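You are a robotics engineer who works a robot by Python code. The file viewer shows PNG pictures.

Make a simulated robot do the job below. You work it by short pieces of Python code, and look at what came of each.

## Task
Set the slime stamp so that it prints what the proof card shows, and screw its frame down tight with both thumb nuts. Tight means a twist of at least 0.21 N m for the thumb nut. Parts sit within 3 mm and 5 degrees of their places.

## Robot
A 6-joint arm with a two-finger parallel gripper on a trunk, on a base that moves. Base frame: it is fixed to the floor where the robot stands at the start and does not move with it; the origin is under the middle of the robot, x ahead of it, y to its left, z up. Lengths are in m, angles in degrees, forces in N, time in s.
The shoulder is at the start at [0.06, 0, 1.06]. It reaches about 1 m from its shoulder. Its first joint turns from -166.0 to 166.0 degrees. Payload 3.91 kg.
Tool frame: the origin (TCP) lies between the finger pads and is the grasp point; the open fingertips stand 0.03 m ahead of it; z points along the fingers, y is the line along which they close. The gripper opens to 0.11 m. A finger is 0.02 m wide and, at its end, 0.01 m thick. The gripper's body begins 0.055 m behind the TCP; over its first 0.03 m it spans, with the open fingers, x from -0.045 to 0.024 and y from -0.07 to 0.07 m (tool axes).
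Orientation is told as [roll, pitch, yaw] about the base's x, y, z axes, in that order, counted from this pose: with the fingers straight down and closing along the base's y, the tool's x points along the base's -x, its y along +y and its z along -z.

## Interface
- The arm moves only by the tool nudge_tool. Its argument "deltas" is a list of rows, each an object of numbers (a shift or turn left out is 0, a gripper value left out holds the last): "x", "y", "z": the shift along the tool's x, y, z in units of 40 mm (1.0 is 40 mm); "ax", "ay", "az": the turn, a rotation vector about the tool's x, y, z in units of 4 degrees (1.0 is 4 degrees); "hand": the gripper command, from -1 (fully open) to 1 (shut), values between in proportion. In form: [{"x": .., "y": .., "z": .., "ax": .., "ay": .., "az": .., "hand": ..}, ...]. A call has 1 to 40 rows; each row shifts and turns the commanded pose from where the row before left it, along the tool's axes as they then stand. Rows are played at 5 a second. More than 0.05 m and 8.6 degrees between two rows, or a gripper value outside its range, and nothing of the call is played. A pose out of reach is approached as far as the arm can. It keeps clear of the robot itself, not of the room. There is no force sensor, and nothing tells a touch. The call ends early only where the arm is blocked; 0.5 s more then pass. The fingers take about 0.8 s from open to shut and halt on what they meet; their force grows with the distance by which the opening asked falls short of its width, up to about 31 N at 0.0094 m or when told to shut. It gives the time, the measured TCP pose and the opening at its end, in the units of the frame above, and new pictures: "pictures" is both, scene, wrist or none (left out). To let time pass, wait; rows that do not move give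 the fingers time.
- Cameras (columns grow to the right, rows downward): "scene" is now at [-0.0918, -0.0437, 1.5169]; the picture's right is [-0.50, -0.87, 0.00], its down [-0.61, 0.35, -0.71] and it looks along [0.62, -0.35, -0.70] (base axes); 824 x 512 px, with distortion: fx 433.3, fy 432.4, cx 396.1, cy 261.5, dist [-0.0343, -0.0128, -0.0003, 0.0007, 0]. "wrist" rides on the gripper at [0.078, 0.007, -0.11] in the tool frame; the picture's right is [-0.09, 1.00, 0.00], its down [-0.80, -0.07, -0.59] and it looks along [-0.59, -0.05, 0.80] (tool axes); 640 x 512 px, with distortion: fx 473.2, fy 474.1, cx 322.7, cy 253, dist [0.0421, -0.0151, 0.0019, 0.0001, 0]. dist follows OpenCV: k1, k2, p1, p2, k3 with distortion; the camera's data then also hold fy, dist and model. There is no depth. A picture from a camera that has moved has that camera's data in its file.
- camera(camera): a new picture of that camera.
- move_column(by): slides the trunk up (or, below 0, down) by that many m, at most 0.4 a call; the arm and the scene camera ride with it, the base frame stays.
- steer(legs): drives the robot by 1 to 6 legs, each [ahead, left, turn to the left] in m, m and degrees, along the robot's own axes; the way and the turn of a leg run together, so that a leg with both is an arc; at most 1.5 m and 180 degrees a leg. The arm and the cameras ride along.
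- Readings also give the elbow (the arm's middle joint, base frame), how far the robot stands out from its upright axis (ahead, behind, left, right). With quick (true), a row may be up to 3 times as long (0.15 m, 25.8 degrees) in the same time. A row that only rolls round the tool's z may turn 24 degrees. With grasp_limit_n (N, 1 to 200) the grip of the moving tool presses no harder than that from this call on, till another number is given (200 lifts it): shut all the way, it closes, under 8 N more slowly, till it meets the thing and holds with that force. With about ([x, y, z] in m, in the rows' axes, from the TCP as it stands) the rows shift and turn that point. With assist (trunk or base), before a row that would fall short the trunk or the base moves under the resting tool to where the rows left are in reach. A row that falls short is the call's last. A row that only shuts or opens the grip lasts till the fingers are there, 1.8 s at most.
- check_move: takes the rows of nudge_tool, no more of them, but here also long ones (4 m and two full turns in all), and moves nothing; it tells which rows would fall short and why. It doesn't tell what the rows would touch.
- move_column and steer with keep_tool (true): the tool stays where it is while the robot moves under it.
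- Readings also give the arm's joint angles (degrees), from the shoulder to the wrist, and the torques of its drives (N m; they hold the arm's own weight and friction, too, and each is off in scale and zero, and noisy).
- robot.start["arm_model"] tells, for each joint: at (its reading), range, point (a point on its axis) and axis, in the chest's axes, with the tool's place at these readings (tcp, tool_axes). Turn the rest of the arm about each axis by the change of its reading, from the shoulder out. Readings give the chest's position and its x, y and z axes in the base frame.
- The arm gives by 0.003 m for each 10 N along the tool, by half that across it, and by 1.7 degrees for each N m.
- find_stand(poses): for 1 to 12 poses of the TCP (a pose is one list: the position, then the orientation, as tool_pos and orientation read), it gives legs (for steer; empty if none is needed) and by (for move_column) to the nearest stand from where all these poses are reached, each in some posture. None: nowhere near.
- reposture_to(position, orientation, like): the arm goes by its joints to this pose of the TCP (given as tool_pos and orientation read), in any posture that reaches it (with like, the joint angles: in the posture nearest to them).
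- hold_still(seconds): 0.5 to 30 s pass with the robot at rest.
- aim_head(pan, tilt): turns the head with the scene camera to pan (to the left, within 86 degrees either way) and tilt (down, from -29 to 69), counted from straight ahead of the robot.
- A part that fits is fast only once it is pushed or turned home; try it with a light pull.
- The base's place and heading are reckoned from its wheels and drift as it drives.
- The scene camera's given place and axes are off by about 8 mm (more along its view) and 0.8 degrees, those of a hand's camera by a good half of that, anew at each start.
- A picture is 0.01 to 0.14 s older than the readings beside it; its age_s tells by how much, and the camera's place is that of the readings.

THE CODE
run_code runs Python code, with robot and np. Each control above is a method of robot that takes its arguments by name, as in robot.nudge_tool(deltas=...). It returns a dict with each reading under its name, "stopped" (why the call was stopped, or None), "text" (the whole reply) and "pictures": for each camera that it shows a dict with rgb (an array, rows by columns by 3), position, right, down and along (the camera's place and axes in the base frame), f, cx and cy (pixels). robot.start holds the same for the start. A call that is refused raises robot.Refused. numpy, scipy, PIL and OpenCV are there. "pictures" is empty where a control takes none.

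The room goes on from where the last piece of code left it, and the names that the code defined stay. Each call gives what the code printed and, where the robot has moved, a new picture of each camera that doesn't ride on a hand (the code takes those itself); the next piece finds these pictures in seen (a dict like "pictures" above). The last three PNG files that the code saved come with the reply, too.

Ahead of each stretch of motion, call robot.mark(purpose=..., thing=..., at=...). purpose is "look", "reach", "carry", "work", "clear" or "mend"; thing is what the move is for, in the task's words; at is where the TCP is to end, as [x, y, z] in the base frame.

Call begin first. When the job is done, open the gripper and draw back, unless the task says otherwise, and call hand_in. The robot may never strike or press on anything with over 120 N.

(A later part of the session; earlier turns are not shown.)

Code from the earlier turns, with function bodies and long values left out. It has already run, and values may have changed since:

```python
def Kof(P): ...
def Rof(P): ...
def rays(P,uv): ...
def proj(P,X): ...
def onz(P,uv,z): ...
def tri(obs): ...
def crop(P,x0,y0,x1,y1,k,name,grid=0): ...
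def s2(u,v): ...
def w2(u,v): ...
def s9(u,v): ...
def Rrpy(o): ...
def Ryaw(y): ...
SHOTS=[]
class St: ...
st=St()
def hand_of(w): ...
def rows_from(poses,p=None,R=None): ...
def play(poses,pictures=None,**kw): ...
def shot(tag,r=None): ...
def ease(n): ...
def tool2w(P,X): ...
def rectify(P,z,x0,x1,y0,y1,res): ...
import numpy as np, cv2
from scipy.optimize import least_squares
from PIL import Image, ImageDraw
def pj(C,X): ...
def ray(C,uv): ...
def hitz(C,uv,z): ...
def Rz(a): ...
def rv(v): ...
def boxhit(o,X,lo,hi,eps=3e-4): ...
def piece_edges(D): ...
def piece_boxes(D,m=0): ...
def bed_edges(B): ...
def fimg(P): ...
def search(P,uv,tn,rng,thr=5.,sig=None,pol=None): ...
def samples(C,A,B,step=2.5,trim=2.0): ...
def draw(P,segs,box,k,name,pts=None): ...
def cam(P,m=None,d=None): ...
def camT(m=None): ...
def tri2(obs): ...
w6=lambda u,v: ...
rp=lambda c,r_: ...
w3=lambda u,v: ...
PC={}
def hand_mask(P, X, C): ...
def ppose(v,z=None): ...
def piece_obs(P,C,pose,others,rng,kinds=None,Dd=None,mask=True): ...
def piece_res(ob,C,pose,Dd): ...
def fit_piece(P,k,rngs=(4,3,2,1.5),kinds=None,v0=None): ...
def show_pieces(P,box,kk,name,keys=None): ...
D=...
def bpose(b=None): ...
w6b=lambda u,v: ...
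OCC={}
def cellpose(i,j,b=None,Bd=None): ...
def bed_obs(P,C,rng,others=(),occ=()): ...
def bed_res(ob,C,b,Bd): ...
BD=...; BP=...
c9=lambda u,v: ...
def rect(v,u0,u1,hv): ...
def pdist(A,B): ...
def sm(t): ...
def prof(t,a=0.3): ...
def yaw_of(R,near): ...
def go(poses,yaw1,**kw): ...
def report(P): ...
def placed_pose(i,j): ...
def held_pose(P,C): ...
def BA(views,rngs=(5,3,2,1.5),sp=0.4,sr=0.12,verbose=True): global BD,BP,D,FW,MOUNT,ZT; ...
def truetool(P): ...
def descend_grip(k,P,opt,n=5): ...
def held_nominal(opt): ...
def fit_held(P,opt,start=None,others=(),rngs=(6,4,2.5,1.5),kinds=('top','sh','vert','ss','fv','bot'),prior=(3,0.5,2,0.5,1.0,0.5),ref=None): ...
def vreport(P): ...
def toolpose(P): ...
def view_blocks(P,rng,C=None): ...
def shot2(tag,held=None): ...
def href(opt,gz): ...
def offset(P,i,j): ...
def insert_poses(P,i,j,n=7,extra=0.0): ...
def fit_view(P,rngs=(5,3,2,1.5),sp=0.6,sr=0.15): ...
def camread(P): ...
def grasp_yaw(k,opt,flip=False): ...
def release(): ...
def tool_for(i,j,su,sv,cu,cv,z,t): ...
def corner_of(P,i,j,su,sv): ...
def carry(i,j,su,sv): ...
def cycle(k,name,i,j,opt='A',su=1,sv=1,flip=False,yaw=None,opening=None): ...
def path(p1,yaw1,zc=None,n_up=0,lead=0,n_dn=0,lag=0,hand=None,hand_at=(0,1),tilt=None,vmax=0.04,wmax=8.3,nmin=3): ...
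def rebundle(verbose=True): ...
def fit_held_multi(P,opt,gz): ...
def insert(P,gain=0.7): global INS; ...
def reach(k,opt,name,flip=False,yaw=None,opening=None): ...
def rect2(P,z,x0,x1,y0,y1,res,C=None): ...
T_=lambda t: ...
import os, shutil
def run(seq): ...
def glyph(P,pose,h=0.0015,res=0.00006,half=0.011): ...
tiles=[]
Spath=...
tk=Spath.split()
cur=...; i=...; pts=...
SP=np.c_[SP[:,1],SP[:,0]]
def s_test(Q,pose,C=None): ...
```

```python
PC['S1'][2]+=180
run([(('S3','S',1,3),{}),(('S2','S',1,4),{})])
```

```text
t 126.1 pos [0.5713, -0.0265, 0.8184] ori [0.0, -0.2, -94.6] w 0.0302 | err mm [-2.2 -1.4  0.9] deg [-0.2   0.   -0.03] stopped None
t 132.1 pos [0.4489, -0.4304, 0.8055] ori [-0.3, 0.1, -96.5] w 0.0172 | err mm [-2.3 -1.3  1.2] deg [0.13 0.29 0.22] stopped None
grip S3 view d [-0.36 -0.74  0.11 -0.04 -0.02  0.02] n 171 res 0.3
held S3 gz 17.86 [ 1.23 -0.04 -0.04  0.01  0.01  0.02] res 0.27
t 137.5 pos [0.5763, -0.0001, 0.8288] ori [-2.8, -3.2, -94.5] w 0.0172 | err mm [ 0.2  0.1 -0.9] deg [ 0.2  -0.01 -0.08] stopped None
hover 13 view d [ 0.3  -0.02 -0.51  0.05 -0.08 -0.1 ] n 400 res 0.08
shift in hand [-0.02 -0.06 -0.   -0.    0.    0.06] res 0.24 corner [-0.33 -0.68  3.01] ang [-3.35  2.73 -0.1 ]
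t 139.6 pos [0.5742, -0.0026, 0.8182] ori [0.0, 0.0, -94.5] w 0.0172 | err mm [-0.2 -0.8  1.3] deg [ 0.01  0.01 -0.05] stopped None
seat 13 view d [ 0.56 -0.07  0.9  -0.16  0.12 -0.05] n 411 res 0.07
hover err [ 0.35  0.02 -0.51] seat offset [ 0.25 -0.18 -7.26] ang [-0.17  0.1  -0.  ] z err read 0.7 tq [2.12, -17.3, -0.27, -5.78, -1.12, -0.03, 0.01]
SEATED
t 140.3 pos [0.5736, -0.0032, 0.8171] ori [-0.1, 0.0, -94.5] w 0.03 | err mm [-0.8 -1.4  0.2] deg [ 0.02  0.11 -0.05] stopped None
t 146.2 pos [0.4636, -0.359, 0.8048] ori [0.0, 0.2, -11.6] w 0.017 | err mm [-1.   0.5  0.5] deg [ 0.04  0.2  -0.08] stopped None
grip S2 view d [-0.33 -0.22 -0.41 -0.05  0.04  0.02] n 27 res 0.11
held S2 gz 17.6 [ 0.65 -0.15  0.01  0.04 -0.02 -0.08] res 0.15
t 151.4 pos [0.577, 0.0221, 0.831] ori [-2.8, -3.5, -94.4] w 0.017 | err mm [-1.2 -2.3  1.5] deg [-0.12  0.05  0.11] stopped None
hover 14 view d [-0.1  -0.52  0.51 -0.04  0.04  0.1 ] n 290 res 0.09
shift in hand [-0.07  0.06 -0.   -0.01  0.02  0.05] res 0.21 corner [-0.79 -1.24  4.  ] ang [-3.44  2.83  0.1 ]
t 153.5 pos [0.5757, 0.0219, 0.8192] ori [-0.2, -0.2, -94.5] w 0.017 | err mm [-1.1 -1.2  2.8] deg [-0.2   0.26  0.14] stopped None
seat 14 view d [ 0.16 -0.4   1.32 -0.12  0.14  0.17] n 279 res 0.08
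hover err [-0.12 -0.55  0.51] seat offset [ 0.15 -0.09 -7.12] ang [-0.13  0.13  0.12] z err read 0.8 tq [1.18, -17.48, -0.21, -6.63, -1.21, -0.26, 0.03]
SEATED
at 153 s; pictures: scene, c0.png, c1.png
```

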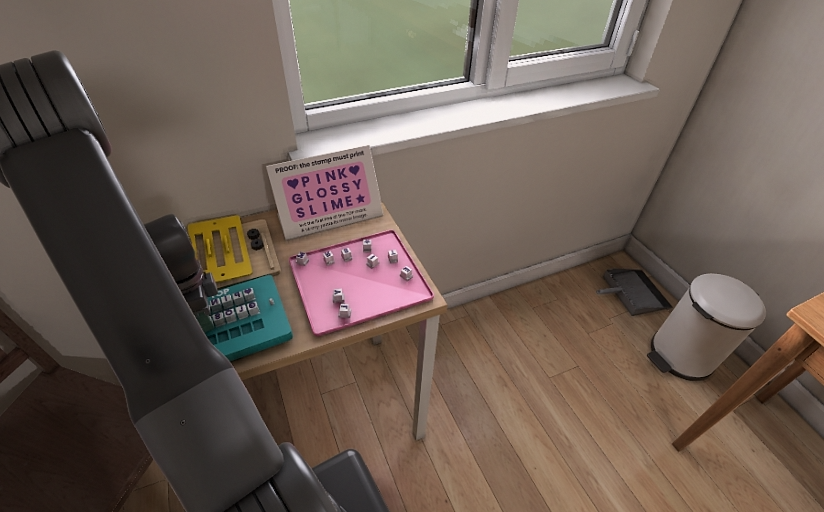

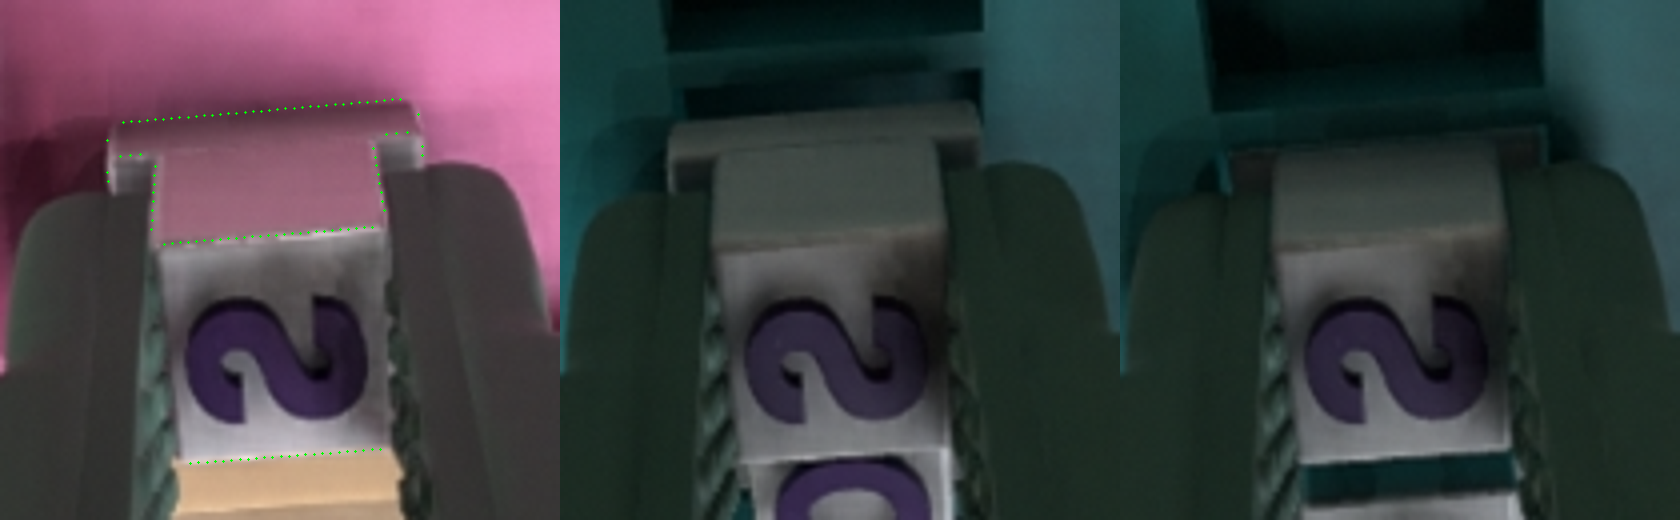

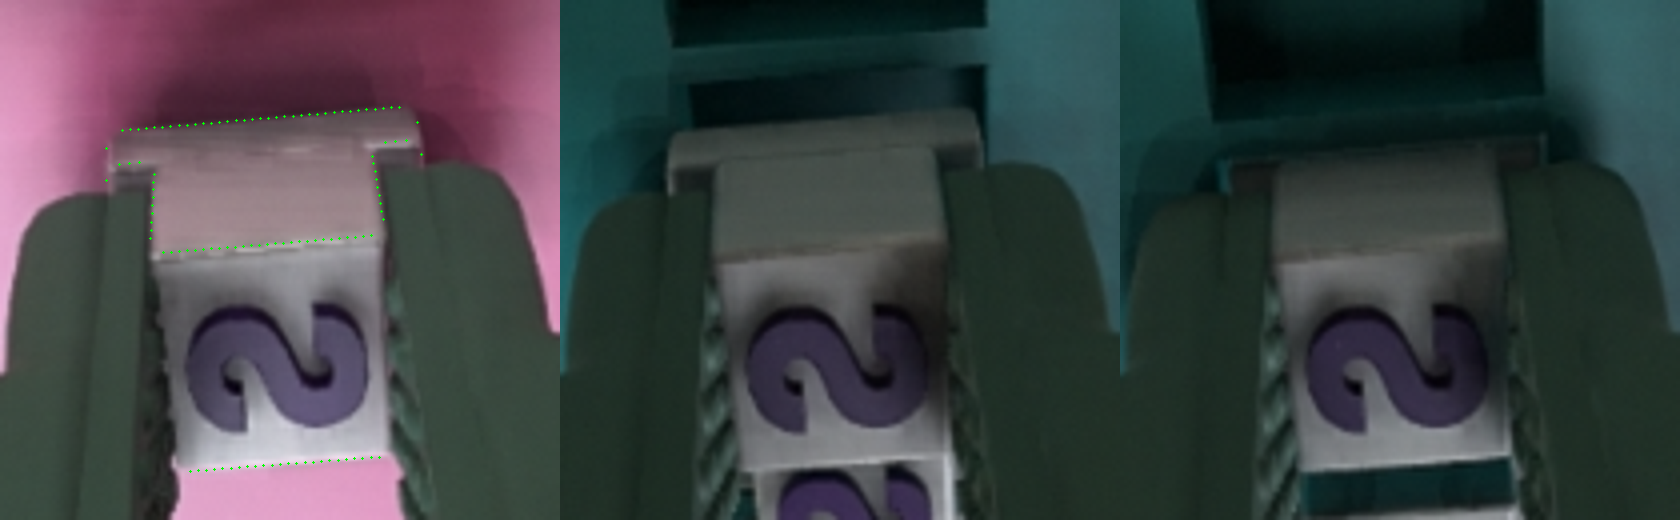

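```python
PL={}; 
def placed_pose(i,j):
    o,R=cellpose(i,j); x=PL.get((i,j),np.zeros(3)); return o+R@np.array([x[0]*1e-3,x[1]*1e-3,ZP]),R@Rz(x[2])
ZP=D[2]-0.0075
def placed_blocks(P,rng):
    C=cam(P); out=[]; cur=None
    if P['tag'].startswith('seat'): cur=(int(P['tag'][5]),int(P['tag'][6])) if P['tag'][5].isdigit() else (0,1)
    for c in P['occ']:
        if c==cur: continue
        o,R=placed_pose(*c); Y=(o-C[0])@C[1]
        if Y[2]<0.05 or abs(Y[0]/Y[2])>0.75 or abs(Y[1]/Y[2])>0.6: continue
        oth=[placed_pose(*e) for e in P['occ'] if e!=c]+([held_pose(P,C)] if P['held'] is not None else [])
        ob=piece_obs(P,C,(o,R),oth,rng,kinds=('top','vert','sh'))
        if ob and len(ob['idx'])>=15: out.append((c,ob))
    return out
def fit_placed():
    global ZP
    V=[Q for Q in SHOTS if (Q['tag'].startswith('seat ') or Q['tag'].startswith('hover ')) and Q['tag'][-1].isdigit() and Q.get('good',True)]
    for rng in(2.5,1.5):
        bl=[(cam(Q),c,ob) for Q in V for c,ob in placed_blocks(Q,rng)]; cs=sorted({c for _,c,_ in bl})
        def f(x):
            r=[]
            for C,c,ob in bl:
                o,R=cellpose(*c); y=x[1+3*cs.index(c):4+3*cs.index(c)]
                r.append(piece_res(ob,C,(o+R@np.array([y[0],y[1],x[0]])*1e-3,R@Rz(y[2])),D))
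            return np.r_[np.concatenate(r),x[1:]/0.3]
        x0=np.r_[ZP*1e3,np.concatenate([PL.get(c,np.zeros(3)) for c in cs])]
        r=least_squares(f,x0,loss='soft_l1',f_scale=0.5,max_nfev=8); ZP=r.x[0]*1e-3
        for n,c in enumerate(cs): PL[c]=r.x[1+3*n:4+3*n]
    print('top above bed',round(ZP*1e3,2),'res',np.median(abs(r.fun)).round(2),{c:PL[c].round(2).tolist() for c in PL})
fit_placed()
def fit_view(P,rngs=(5,3,2,1.5),sp=0.6,sr=0.15):
    for rng in rngs:
        bl=view_blocks(P,rng); pb=placed_blocks(P,min(rng,4))
        if not bl and not pb: print('no features'); return
        pp={c:placed_pose(*c) for c,_ in pb}
        def res(d):
            C=cam(P,d=d); return np.concatenate([bed_res(ob,C,BP,BD) if k=='bed' else piece_res(ob,C,ppose(PC[k]),D)/1.3 for k,ob in bl]+[piece_res(ob,C,pp[c],D)/2.5 for c,ob in pb])
        for _ in range(2):
            wt=1/np.sqrt(1+(res(P['d'])/max(.4,rng/4))**2)
            P['d']=least_squares(lambda d:np.r_[res(d)*wt,d/np.array([sp,sp,sp,sr,sr,sr])],P['d']).x
    r=res(P['d']); print(P['tag'],'view d',P['d'].round(2),'n',sum(len(o['idx']) for _,o in bl),'+',sum(len(o['idx']) for _,o in pb),'res',np.median(abs(r)).round(2))
for t in('hover 13','hover 14'):
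    Q=T_(t); print(Q['d'].round(2)); Q['d']=np.zeros(6); fit_view(Q,rngs=(6,3,2,1.5))
run([(('Y','Y',1,5),{}),(('L2','L',2,1),{})])
```

```text
top above bed 15.93 res 0.32 {(0, 0): [0.3, 0.01, -0.06], (0, 1): [-0.29, -0.31, -0.25], (0, 2): [0.37, -0.39, 0.28], (0, 3): [0.41, -0.44, 0.05], (0, 4): [-0.32, -0.36, -0.01], (0, 5): [0.08, 0.09, 0.25], (1, 0): [-0.27, -0.33, 0.05], (1, 1): [0.07, -0.55, 0.03], (1, 2): [0.32, 0.24, 0.17], (1, 3): [0.15, -0.44, 0.0]}
[ 0.3  -0.02 -0.51  0.05 -0.08 -0.1 ]
hover 13 view d [ 0.26 -0.03 -0.52  0.04 -0.1  -0.11] n 401 + 405 res 0.09
[-0.1  -0.52  0.51 -0.04  0.04  0.1 ]
hover 14 view d [-0.11 -0.53  0.43 -0.06  0.05  0.1 ] n 291 + 336 res 0.1
t 154.3 pos [0.5764, 0.0214, 0.8177] ori [-0.3, -0.2, -94.5] w 0.0298 | err mm [-0.4 -1.7  1.3] deg [-0.19  0.36  0.14] stopped None
t 159.2 pos [0.5243, -0.2516, 0.8052] ori [-0.1, 0.3, -22.9] w 0.0169 | err mm [-2.5 -2.3  0.9] deg [ 0.02  0.32 -0.05] stopped None
grip Y view d [-0.27 -0.51  0.64 -0.02  0.02  0.03] n 73 + 0 res 0.21
held Y gz 18.12 [ 0.51 -0.18  0.03  0.05  0.13 -0.09] res 0.21
t 163.9 pos [0.5786, 0.0473, 0.8295] ori [-3.1, -3.7, -94.8] w 0.0169 | err mm [-1.5 -1.2 -0.5] deg [-0.13  0.37 -0.3 ] stopped None
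hover 15 view d [-0.63 -0.46 -0.67 -0.02  0.07 -0.04] n 109 + 208 res 0.14
shift in hand [-0.03  0.08 -0.   -0.01  0.02  0.05] res 0.2 corner [-1.33 -1.23  2.81] ang [-3.43  2.86 -0.04]
t 165.9 pos [0.5782, 0.0462, 0.8193] ori [-0.1, -0.1, -94.8] w 0.0169 | err mm [-0.9 -1.   2. ] deg [ 0.05  0.15 -0.21] stopped None
seat 15 view d [-0.26 -0.16  1.03 -0.15  0.15  0.04] n 88 + 184 res 0.16
hover err [-0.67 -0.47 -0.67] seat offset [ 0.1   0.07 -7.09] ang [-0.17  0.14  0.06] z err read 0.7 tq [-0.31, -17.06, -0.22, -5.58, -0.91, 0.01, 0.04]
SEATED
t 166.7 pos [0.5783, 0.0453, 0.8173] ori [-0.2, -0.2, -94.8] w 0.0304 | err mm [-0.8 -1.9  0. ] deg [-0.04  0.26 -0.21] stopped None
t 171.7 pos [0.4804, -0.2458, 0.8044] ori [-0.1, 0.3, -32.5] w 0.0169 | err mm [ 0.1 -1.7  0.1] deg [ 0.08  0.31 -0.01] stopped None
no features
held L2 gz 17.8 [ 1.25 -0.15  0.    0.02 -0.05 -0.03] res 0.17
t 175.4 pos [0.5292, -0.0461, 0.8299] ori [-3.0, -3.4, -94.3] w 0.0169 | err mm [-1.3 -1.3  0.2] deg [-0.03  0.22  0.16] stopped None
hover 21 view d [-0.52 -0.47  0.11 -0.11  0.04  0.15] n 180 + 662 res 0.13
shift in hand [-0.05  0.05 -0.   -0.    0.02  0.02] res 0.2 corner [-1.23 -1.27  3.59] ang [-3.52  2.83  0.15]
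t 177.4 pos [0.5285, -0.0469, 0.8192] ori [-0.2, -0.1, -94.6] w 0.0169 | err mm [-0.9 -0.8  2.5] deg [-0.13  0.23  0.03] stopped None
seat 21 view d [-0.71 -0.27  1.08 -0.39 -0.07 -0.16] n 177 + 646 res 0.14
hover err [-0.55 -0.56  0.12] seat offset [-0.26 -0.18 -7.27] ang [-0.39 -0.1  -0.24] z err read 1.6 tq [0.86, -16.08, -0.29, -5.26, -1.26, -0.2, 0.14]
SEATED
at 177 s; pictures: scene, c0.png, c1.png
```

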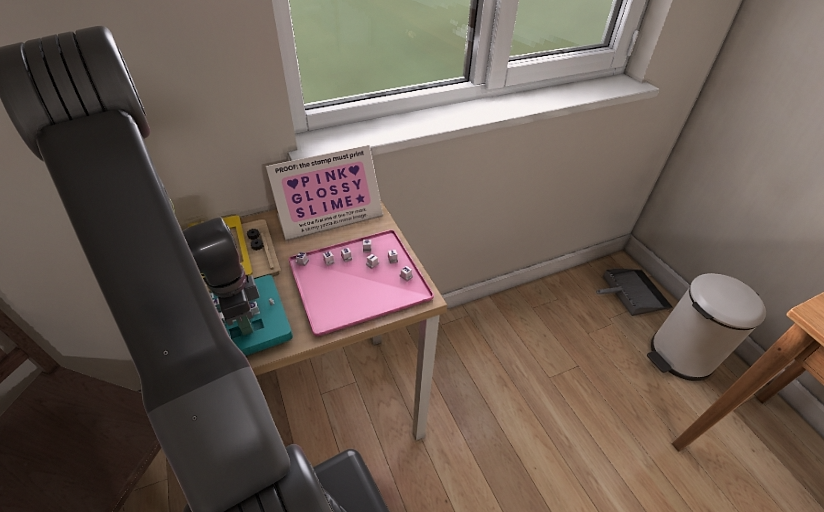

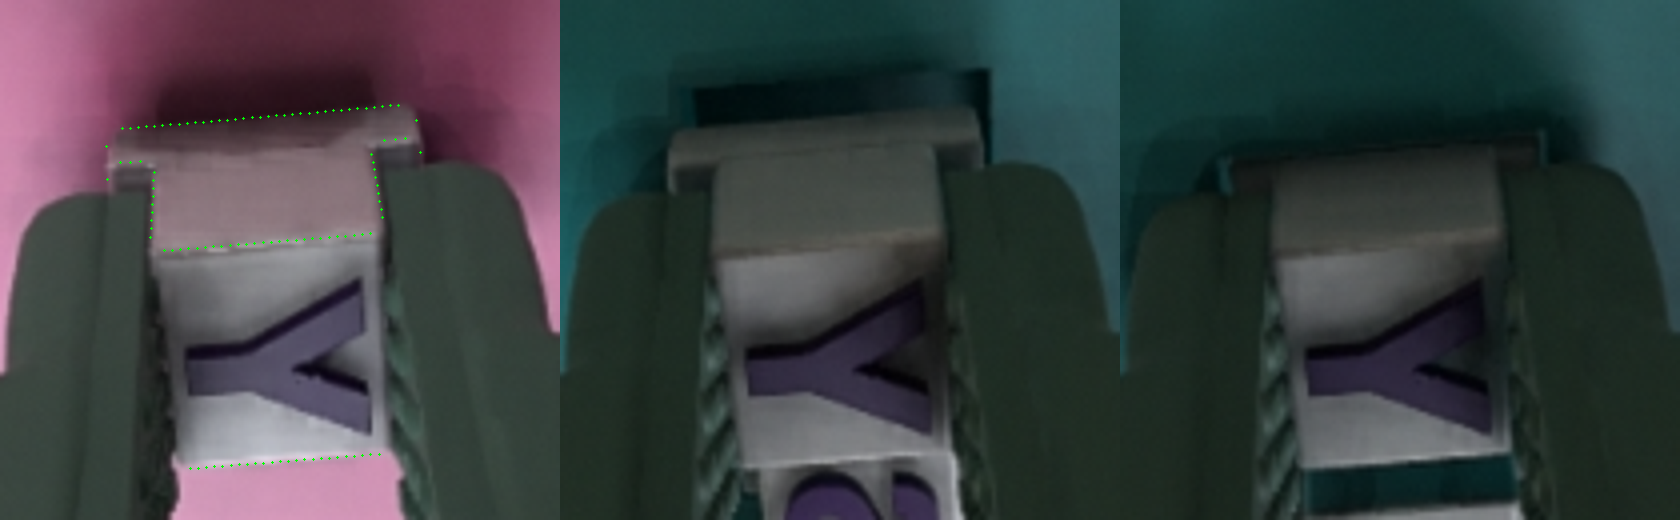

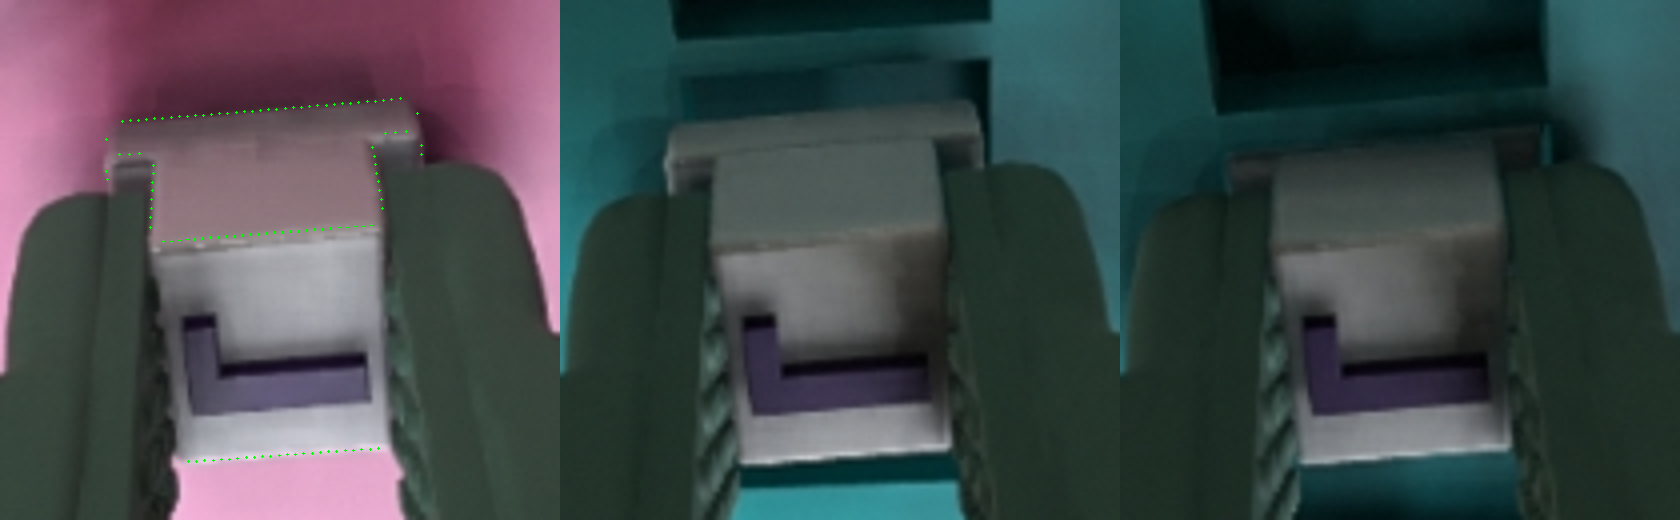

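```python
fit_placed()
run([(('I1','I',2,2),{}),(('M','M',2,3),{})])
```

```text
top above bed 15.91 res 0.33 {(0, 0): [0.28, -0.02, 0.04], (0, 1): [-0.27, -0.34, -0.07], (0, 2): [0.38, -0.39, 0.36], (0, 3): [0.45, -0.51, 0.27], (0, 4): [-0.32, -0.39, -0.03], (0, 5): [0.07, 0.08, 0.34], (1, 0): [-0.3, -0.35, 0.12], (1, 1): [0.04, -0.69, -0.12], (1, 2): [0.37, 0.32, 0.11], (1, 3): [0.26, -0.45, -0.12], (1, 4): [0.34, -0.36, 0.06]}
t 178.1 pos [0.5273, -0.0469, 0.8176] ori [-0.3, -0.1, -94.6] w 0.0302 | err mm [-2.1 -0.8  0.9] deg [-0.13  0.33  0.03] stopped None
t 182.7 pos [0.5849, -0.3694, 0.8027] ori [0.0, -0.3, -163.0] w 0.0172 | err mm [-1.7 -2.7 -1.6] deg [-0.09  0.29  0.04] stopped None
grip I1 view d [-0.01 -1.04 -0.48  0.02  0.08  0.05] n 272 + 0 res 0.27
held I1 gz 17.56 [ 0.1   0.09  0.05  0.02 -0.36 -0.05] res 0.35
t 187.5 pos [0.5305, -0.0211, 0.8294] ori [-3.0, -3.2, -94.4] w 0.0172 | err mm [-1.8 -1.3 -0.1] deg [-0.14  0.23  0.09] stopped None
hover 22 view d [-0.76 -0.97 -0.97 -0.15  0.16  0.12] n 185 + 708 res 0.14
shift in hand [-0.05 -0.2  -0.    0.01  0.02 -0.05] res 0.31 corner [-1.5  -1.82  2.48] ang [-3.56  2.94  0.12]
t 189.6 pos [0.5296, -0.0228, 0.8181] ori [0.1, 0.5, -94.6] w 0.0172 | err mm [-1.8 -2.1  1.3] deg [ 0.14 -0.09  0.03] stopped None
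seat 22 view d [-0.79 -1.22 -0.15 -0.14  0.04 -0.15] n 179 + 710 res 0.13
hover err [-0.86 -1.08 -0.96] seat offset [-0.18 -0.58 -8.18] ang [-0.14  0.03 -0.21] z err read 0.0 tq [0.6, -16.53, -0.06, -3.83, -0.83, 0.17, 0.0]
SEATED
t 190.3 pos [0.5286, -0.0227, 0.8163] ori [-0.2, 0.3, -95.0] w 0.0302 | err mm [-2.8 -2.  -0.5] deg [-0.04  0.22 -0.37] stopped None
t 194.9 pos [0.6755, -0.2214, 0.8046] ori [-0.1, 0.1, -51.2] w 0.017 | err mm [-1.7 -0.9  0.3] deg [0.02 0.14 0.1 ] stopped None
grip M view d [-0.49 -0.66  0.55 -0.09  0.09 -0.06] n 162 + 0 res 0.24
held M gz 18.08 [ 0.9  -0.08 -0.02 -0.06  0.33  0.07] res 0.32
t 199.2 pos [0.5323, 0.0026, 0.8296] ori [-3.2, -3.8, -94.1] w 0.017 | err mm [-2.  -1.  -0.3] deg [-0.05  0.33  0.23] stopped None
hover 23 view d [-0.33 -0.76 -1.39 -0.09  0.11  0.27] n 168 + 792 res 0.17
shift in hand [ 0.07 -0.   -0.   -0.01  0.04  0.04] res 0.37 corner [-1.08 -1.51  2.08] ang [-3.5   2.89  0.27]
t 201.5 pos [0.5312, 0.0006, 0.8192] ori [-0.1, -0.3, -94.5] w 0.017 | err mm [-1.9 -1.9  1.8] deg [0.04 0.04 0.08] stopped None
seat 23 view d [-0.75 -0.97  0.21 -0.17 -0.15  0.28] n 160 + 750 res 0.18
hover err [-0.4  -0.84 -1.38] seat offset [-0.32 -0.53 -7.71] ang [-0.16 -0.17  0.14] z err read 0.3 tq [2.23, -16.67, -0.27, -2.97, -0.91, 0.28, 0.03]
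SEATED
at 201 s; pictures: scene, c0.png, c1.png
```

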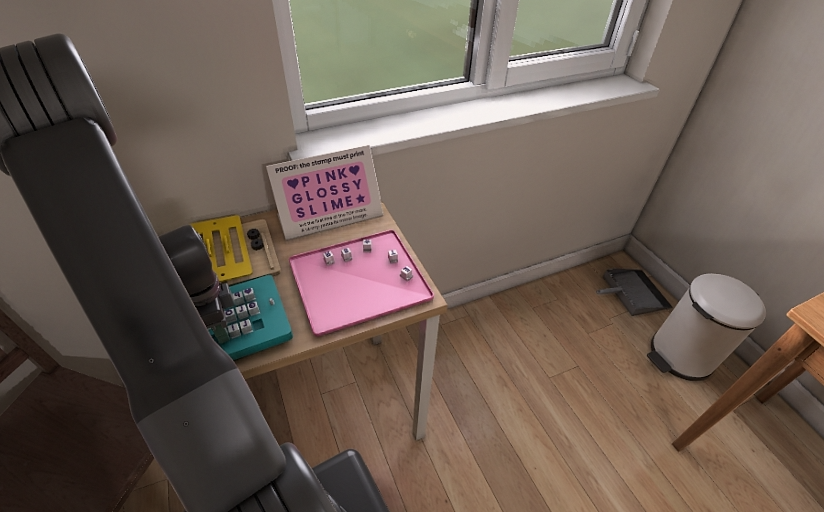

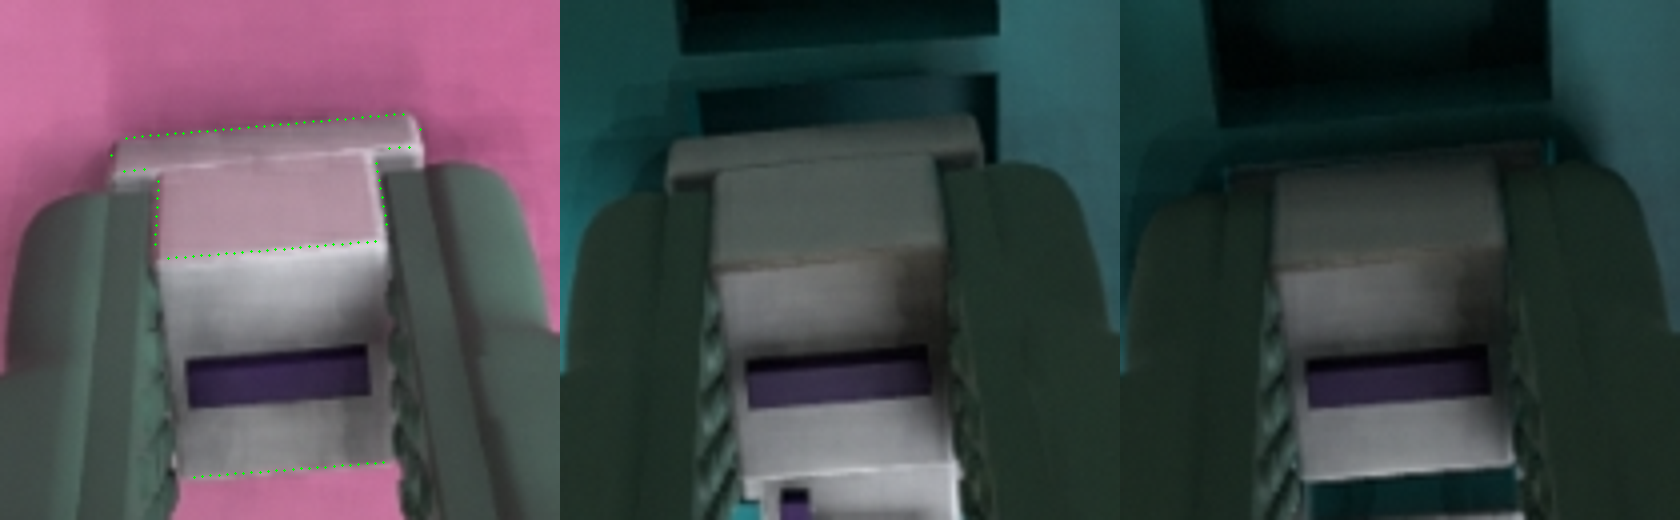

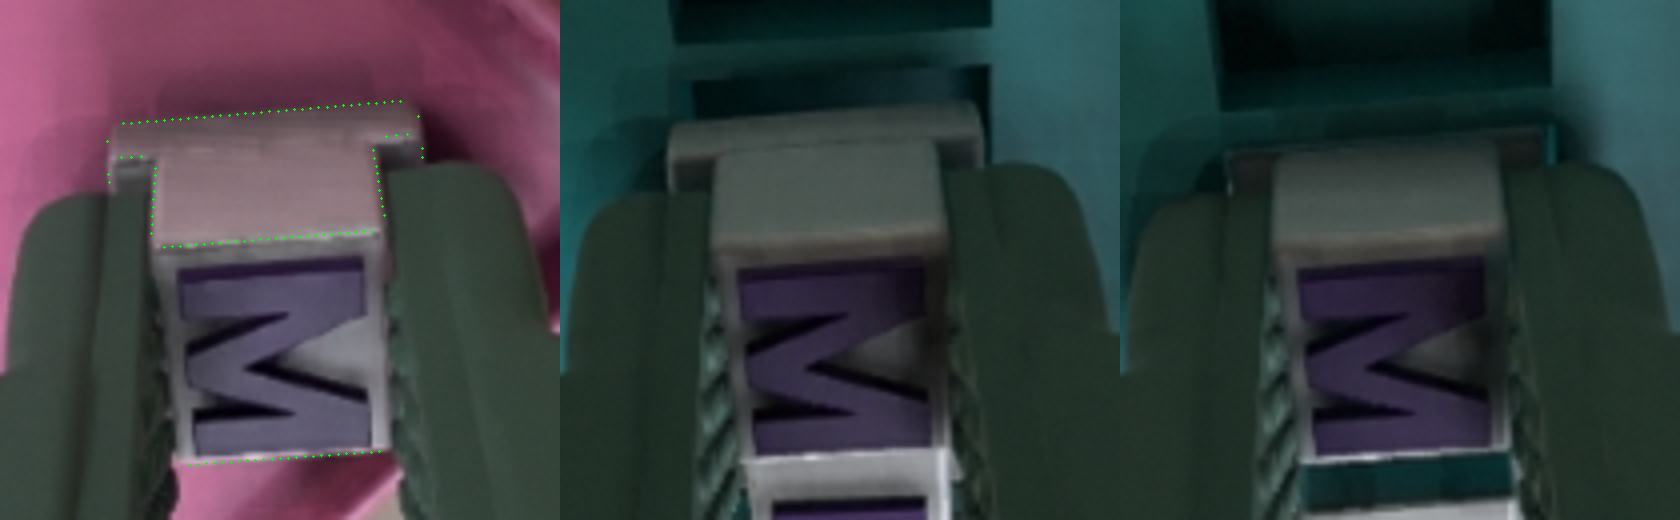

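```python
print(grasp_yaw('S1','B'),grasp_yaw('star','A'))
run([(('E','E',2,4),{}),(('S1','S',2,0),dict(opt='B',sv=-1))])
```

```text
-92.29115643560397 60.312605435946665
t 202.2 pos [0.531, -0.0005, 0.8168] ori [-0.1, -0.3, -94.5] w 0.0301 | err mm [-2.1 -3.  -0.6] deg [0.04 0.04 0.08] stopped None
t 208.1 pos [0.5092, -0.4185, 0.8024] ori [-0.3, 0.2, -73.3] w 0.0168 | err mm [-2.4 -1.8 -1.9] deg [0.11 0.34 0.11] stopped None
grip E view d [-0.8  -0.14 -0.49 -0.01  0.06 -0.  ] n 99 + 0 res 0.15
held E gz 17.56 [ 1.87 -0.16 -0.03  0.07 -0.03 -0.08] res 0.23
t 213.5 pos [0.5329, 0.0244, 0.8287] ori [-2.8, -3.6, -94.6] w 0.0168 | err mm [-3.2 -2.  -0.8] deg [-0.22  0.09 -0.09] stopped None
hover 24 view d [-1.17 -1.14  0.25 -0.09  0.11  0.35] n 112 + 371 res 0.26
shift in hand [-0.    0.08 -0.01 -0.    0.02  0.01] res 0.27 corner [-1.91 -1.93  3.72] ang [-3.5   2.89  0.35]
t 215.7 pos [0.5339, 0.0238, 0.818] ori [0.0, 0.3, -94.7] w 0.0168 | err mm [-1.7 -1.8  1.6] deg [0.27 0.05 0.07] stopped None
seat 24 view d [-0.87 -1.14  0.37 -0.08 -0.1   0.3 ] n 96 + 653 res 0.26
hover err [-1.24 -1.21  0.25] seat offset [ 0.09 -0.34 -8.01] ang [-0.07 -0.1   0.13] z err read 1.3 tq [1.1, -15.9, -0.11, -4.19, -0.62, 0.02, 0.0]
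SEATED
t 216.5 pos [0.5335, 0.0232, 0.8168] ori [-0.3, -0.3, -94.7] w 0.03 | err mm [-2.1 -2.4  0.4] deg [-0.3   0.4   0.07] stopped None
t 222.1 pos [0.6363, -0.3235, 0.8036] ori [-0.3, -0.1, -92.2] w 0.0168 | err mm [-2.  -2.4 -0.7] deg [-0.09  0.3   0.09] stopped None
grip S1 view d [-0.22 -1.56  0.14 -0.09  0.09 -0.01] n 195 + 0 res 0.24
held S1 gz 17.87 [ 2.51 -0.22 -0.02  0.14 -0.05 -0.21] res 0.29
Traceback (most recent call last):
  File "code42", line 3, in <module>
    run([(('E','E',2,4),{}),(('S1','S',2,0),dict(opt='B',sv=-1))])
    ~~~^^^^^^^^^^^^^^^^^^^^^^^^^^^^^^^^^^^^^^^^^^^^^^^^^^^^^^^^^^^
  File "code36", line 5, in run
    ok=cycle(*args,**kw); os.rename('c.png','tmp.png'); Image.open('tmp.png').save('c%d.png'%n); os.remove('tmp.png')
  File "code27", line 7, in cycle
    o,R=st.held; assert abs(o[0])<0.0025 and abs(o[1])<0.0008
                        ^^^^^^^^^^^^^^^^^^^^^^^^^^^^^^^^^^^^^
AssertionError
at 222 s; pictures: scene, c0.png
```

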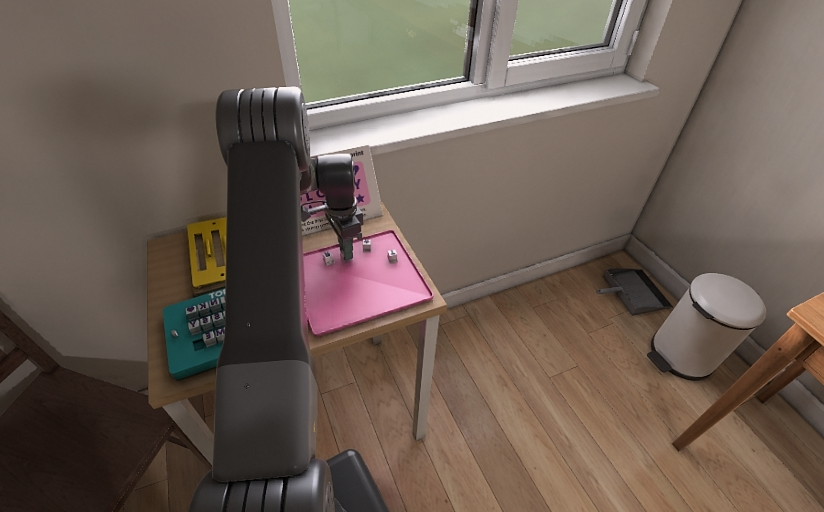

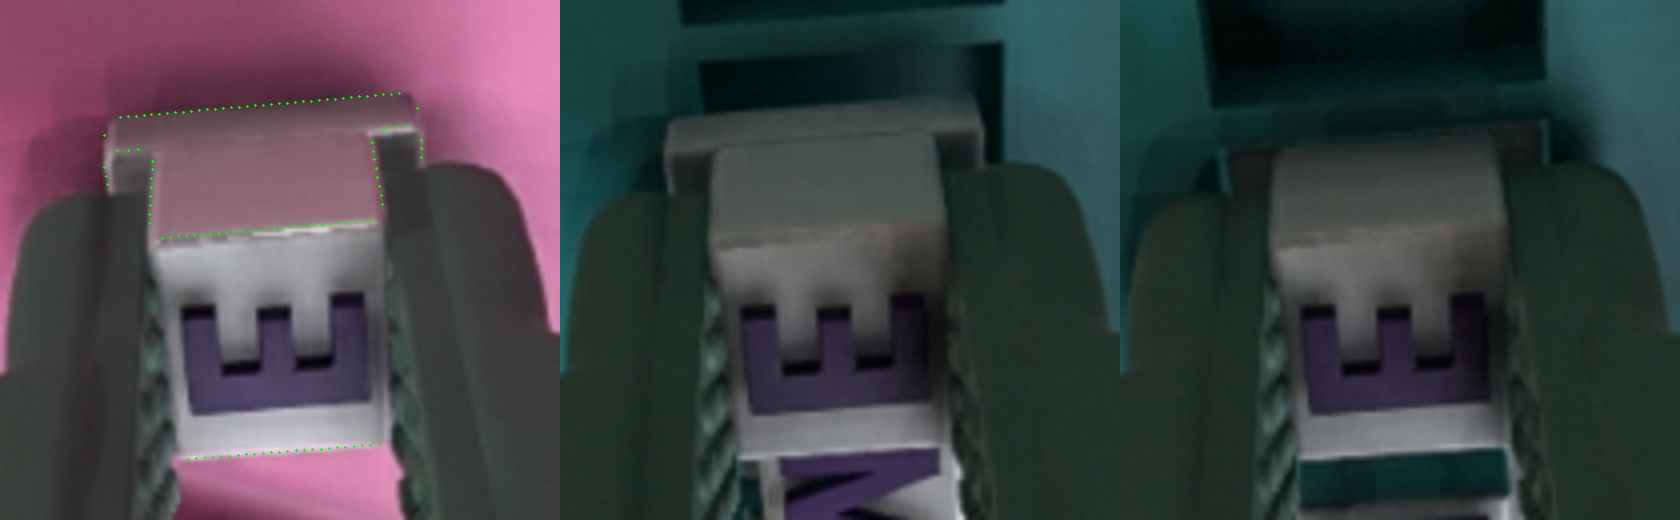

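```python
Pg=SHOTS[-1]; print(*s_test(Pg,st.held,C=camT()),sep='\n')
print(st.last['robot x, y, heading'],st.last['chest position'])
st.p=st.p+np.array([-0.65,-1.05,-0.3])*1e-3
fit_placed()
Ph,x=carry(2,0,1,-1)
```

```text
(0.193, 179, [-0.02, 0.21, 0.57, -2.74, 0.49, 0.0])
(0.279, 180, [0.03, 0.2, 0.79, -2.82, 0.49, 0.01])
[-0.0017, 0.0011, 0.1] [0.0022, -0.0013, 1.06]
top above bed 15.92 res 0.36 {(0, 0): [0.28, -0.05, 0.04], (0, 1): [-0.26, -0.36, -0.1], (0, 2): [0.37, -0.39, 0.32], (0, 3): [0.45, -0.46, 0.51], (0, 4): [-0.29, -0.35, 0.22], (0, 5): [0.05, 0.11, 0.21], (1, 0): [-0.3, -0.34, 0.12], (1, 1): [0.04, -0.72, -0.15], (1, 2): [0.33, 0.32, 0.11], (1, 3): [0.22, -0.44, -0.15], (1, 4): [0.36, -0.38, 0.47], (1, 5): [0.16, -0.31, 0.38], (2, 1): [-0.12, -0.43, 0.03], (2, 2): [-0.21, -0.49, 0.02], (2, 3): [-0.23, -0.35, -0.02]}
t 229.6 pos [0.5272, -0.0705, 0.8301] ori [3.1, -3.2, 84.9] w 0.0168 | err mm [-1.1 -2.   0.3] deg [-0.13  0.16 -0.28] stopped None
hover 20 view d [-1.   -0.88 -0.42 -0.01  0.06 -0.1 ] n 25 + 477 res 0.15
shift in hand [ 0.3   0.06  0.    0.01 -0.09 -0.05] res 0.41 corner [-1.68  0.28  3.08] ang [ 3.39  2.85 -0.1 ]
at 230 s; pictures: scene, a.png
```

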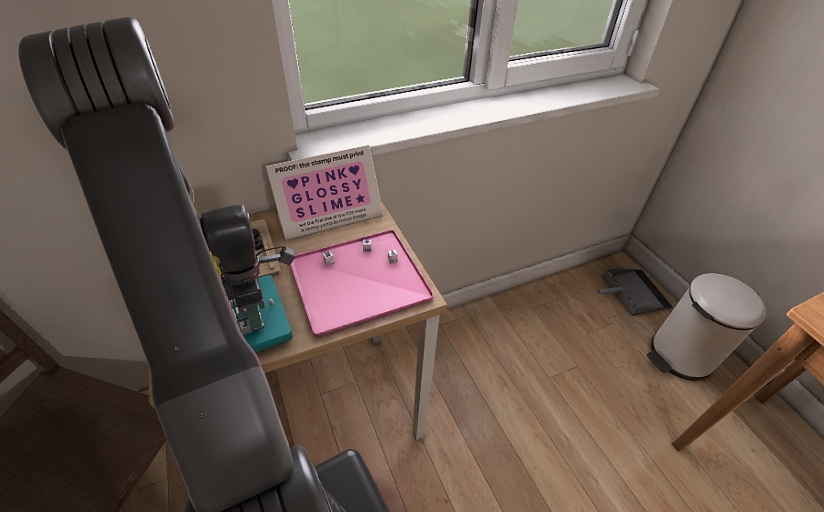

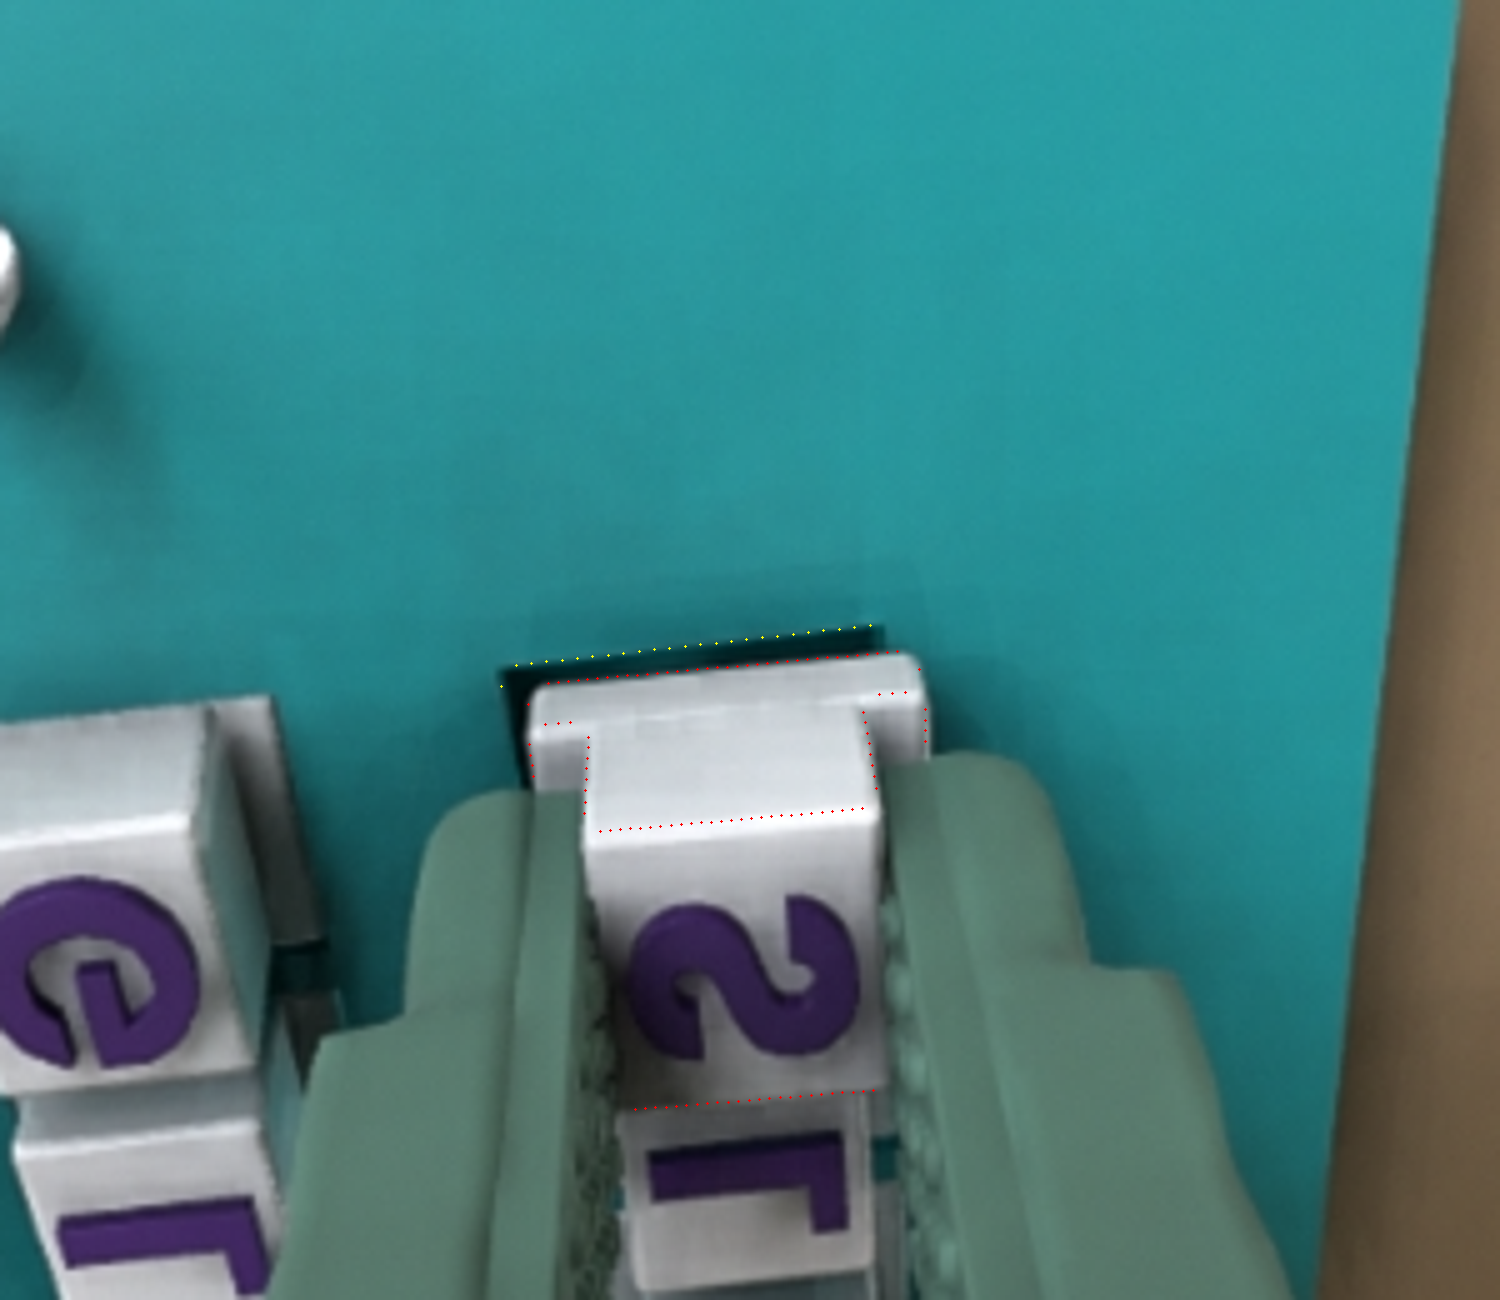

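```python
Q,ok=insert(Ph,gain=0.85); print(ok)
assert ok
b=0.5*(Ph['d'][:3]+Q['d'][:3]*[1,1,0])*[0.7,0.7,0.5]; print('rebase',b); st.p=st.p+b*1e-3
os.rename('b.png','tmp.png'); Image.open('tmp.png').resize((700,560)).save('s.png'); os.remove('tmp.png')
ci,cj=st.cell[:2]; OCC[(ci,cj)]=st.k
robot.mark(purpose='clear',thing='type block S',at=st.p.tolist()); release()
Pg,ob=reach('star','A','star')
o,R=st.held; assert abs(o[0])<0.003 and abs(o[1])<0.0008
Ph,x=carry(2,5,1,1)
```

```text
t 231.6 pos [0.5255, -0.0662, 0.8187] ori [0.3, -0.1, 85.3] w 0.0168 | err mm [-2.5 -0.3  1.8] deg [ 0.16  0.15 -0.02] stopped None
seat 20 view d [-0.86 -0.24  0.57  0.02 -0.05 -0.12] n 0 + 479 res 0.16
hover err [-1.04 -0.88 -0.41] seat offset [ 0.01  0.53 -7.59] ang [ 0.03 -0.05 -0.07] z err read 0.6 tq [0.81, -15.87, -0.03, -5.16, -0.65, -0.11, -0.07]
True
rebase [-0.64910092 -0.39276051 -0.10381328]
t 232.4 pos [0.5271, -0.066, 0.8175] ori [0.5, 0.1, 85.4] w 0.03 | err mm [-0.3  0.3  0.7] deg [-0.02  0.36  0.08] stopped None
t 237.6 pos [0.6403, -0.3797, 0.8057] ori [0.2, -0.1, 60.3] w 0.0172 | err mm [-1.7  0.3  1.4] deg [ 0.19  0.12 -0.01] stopped None
no features
held star gz 17.8 [ 0.99 -0.1  -0.01  0.05 -0.45 -0.06] res 0.34
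t 244.7 pos [0.5378, 0.0509, 0.8306] ori [-2.9, -3.1, -94.3] w 0.0172 | err mm [-0.2 -0.3  0.9] deg [-0.13  0.16  0.21] stopped None
hover 25 view d [-0.05  0.62 -0.86  0.03  0.04  0.16] n 0 + 441 res 0.12
shift in hand [-0.1   0.02 -0.01  0.01  0.03 -0.04] res 0.34 corner [-0.86 -0.04  2.64] ang [-3.38  2.84  0.16]
at 245 s; pictures: scene, s.png, a.png
```

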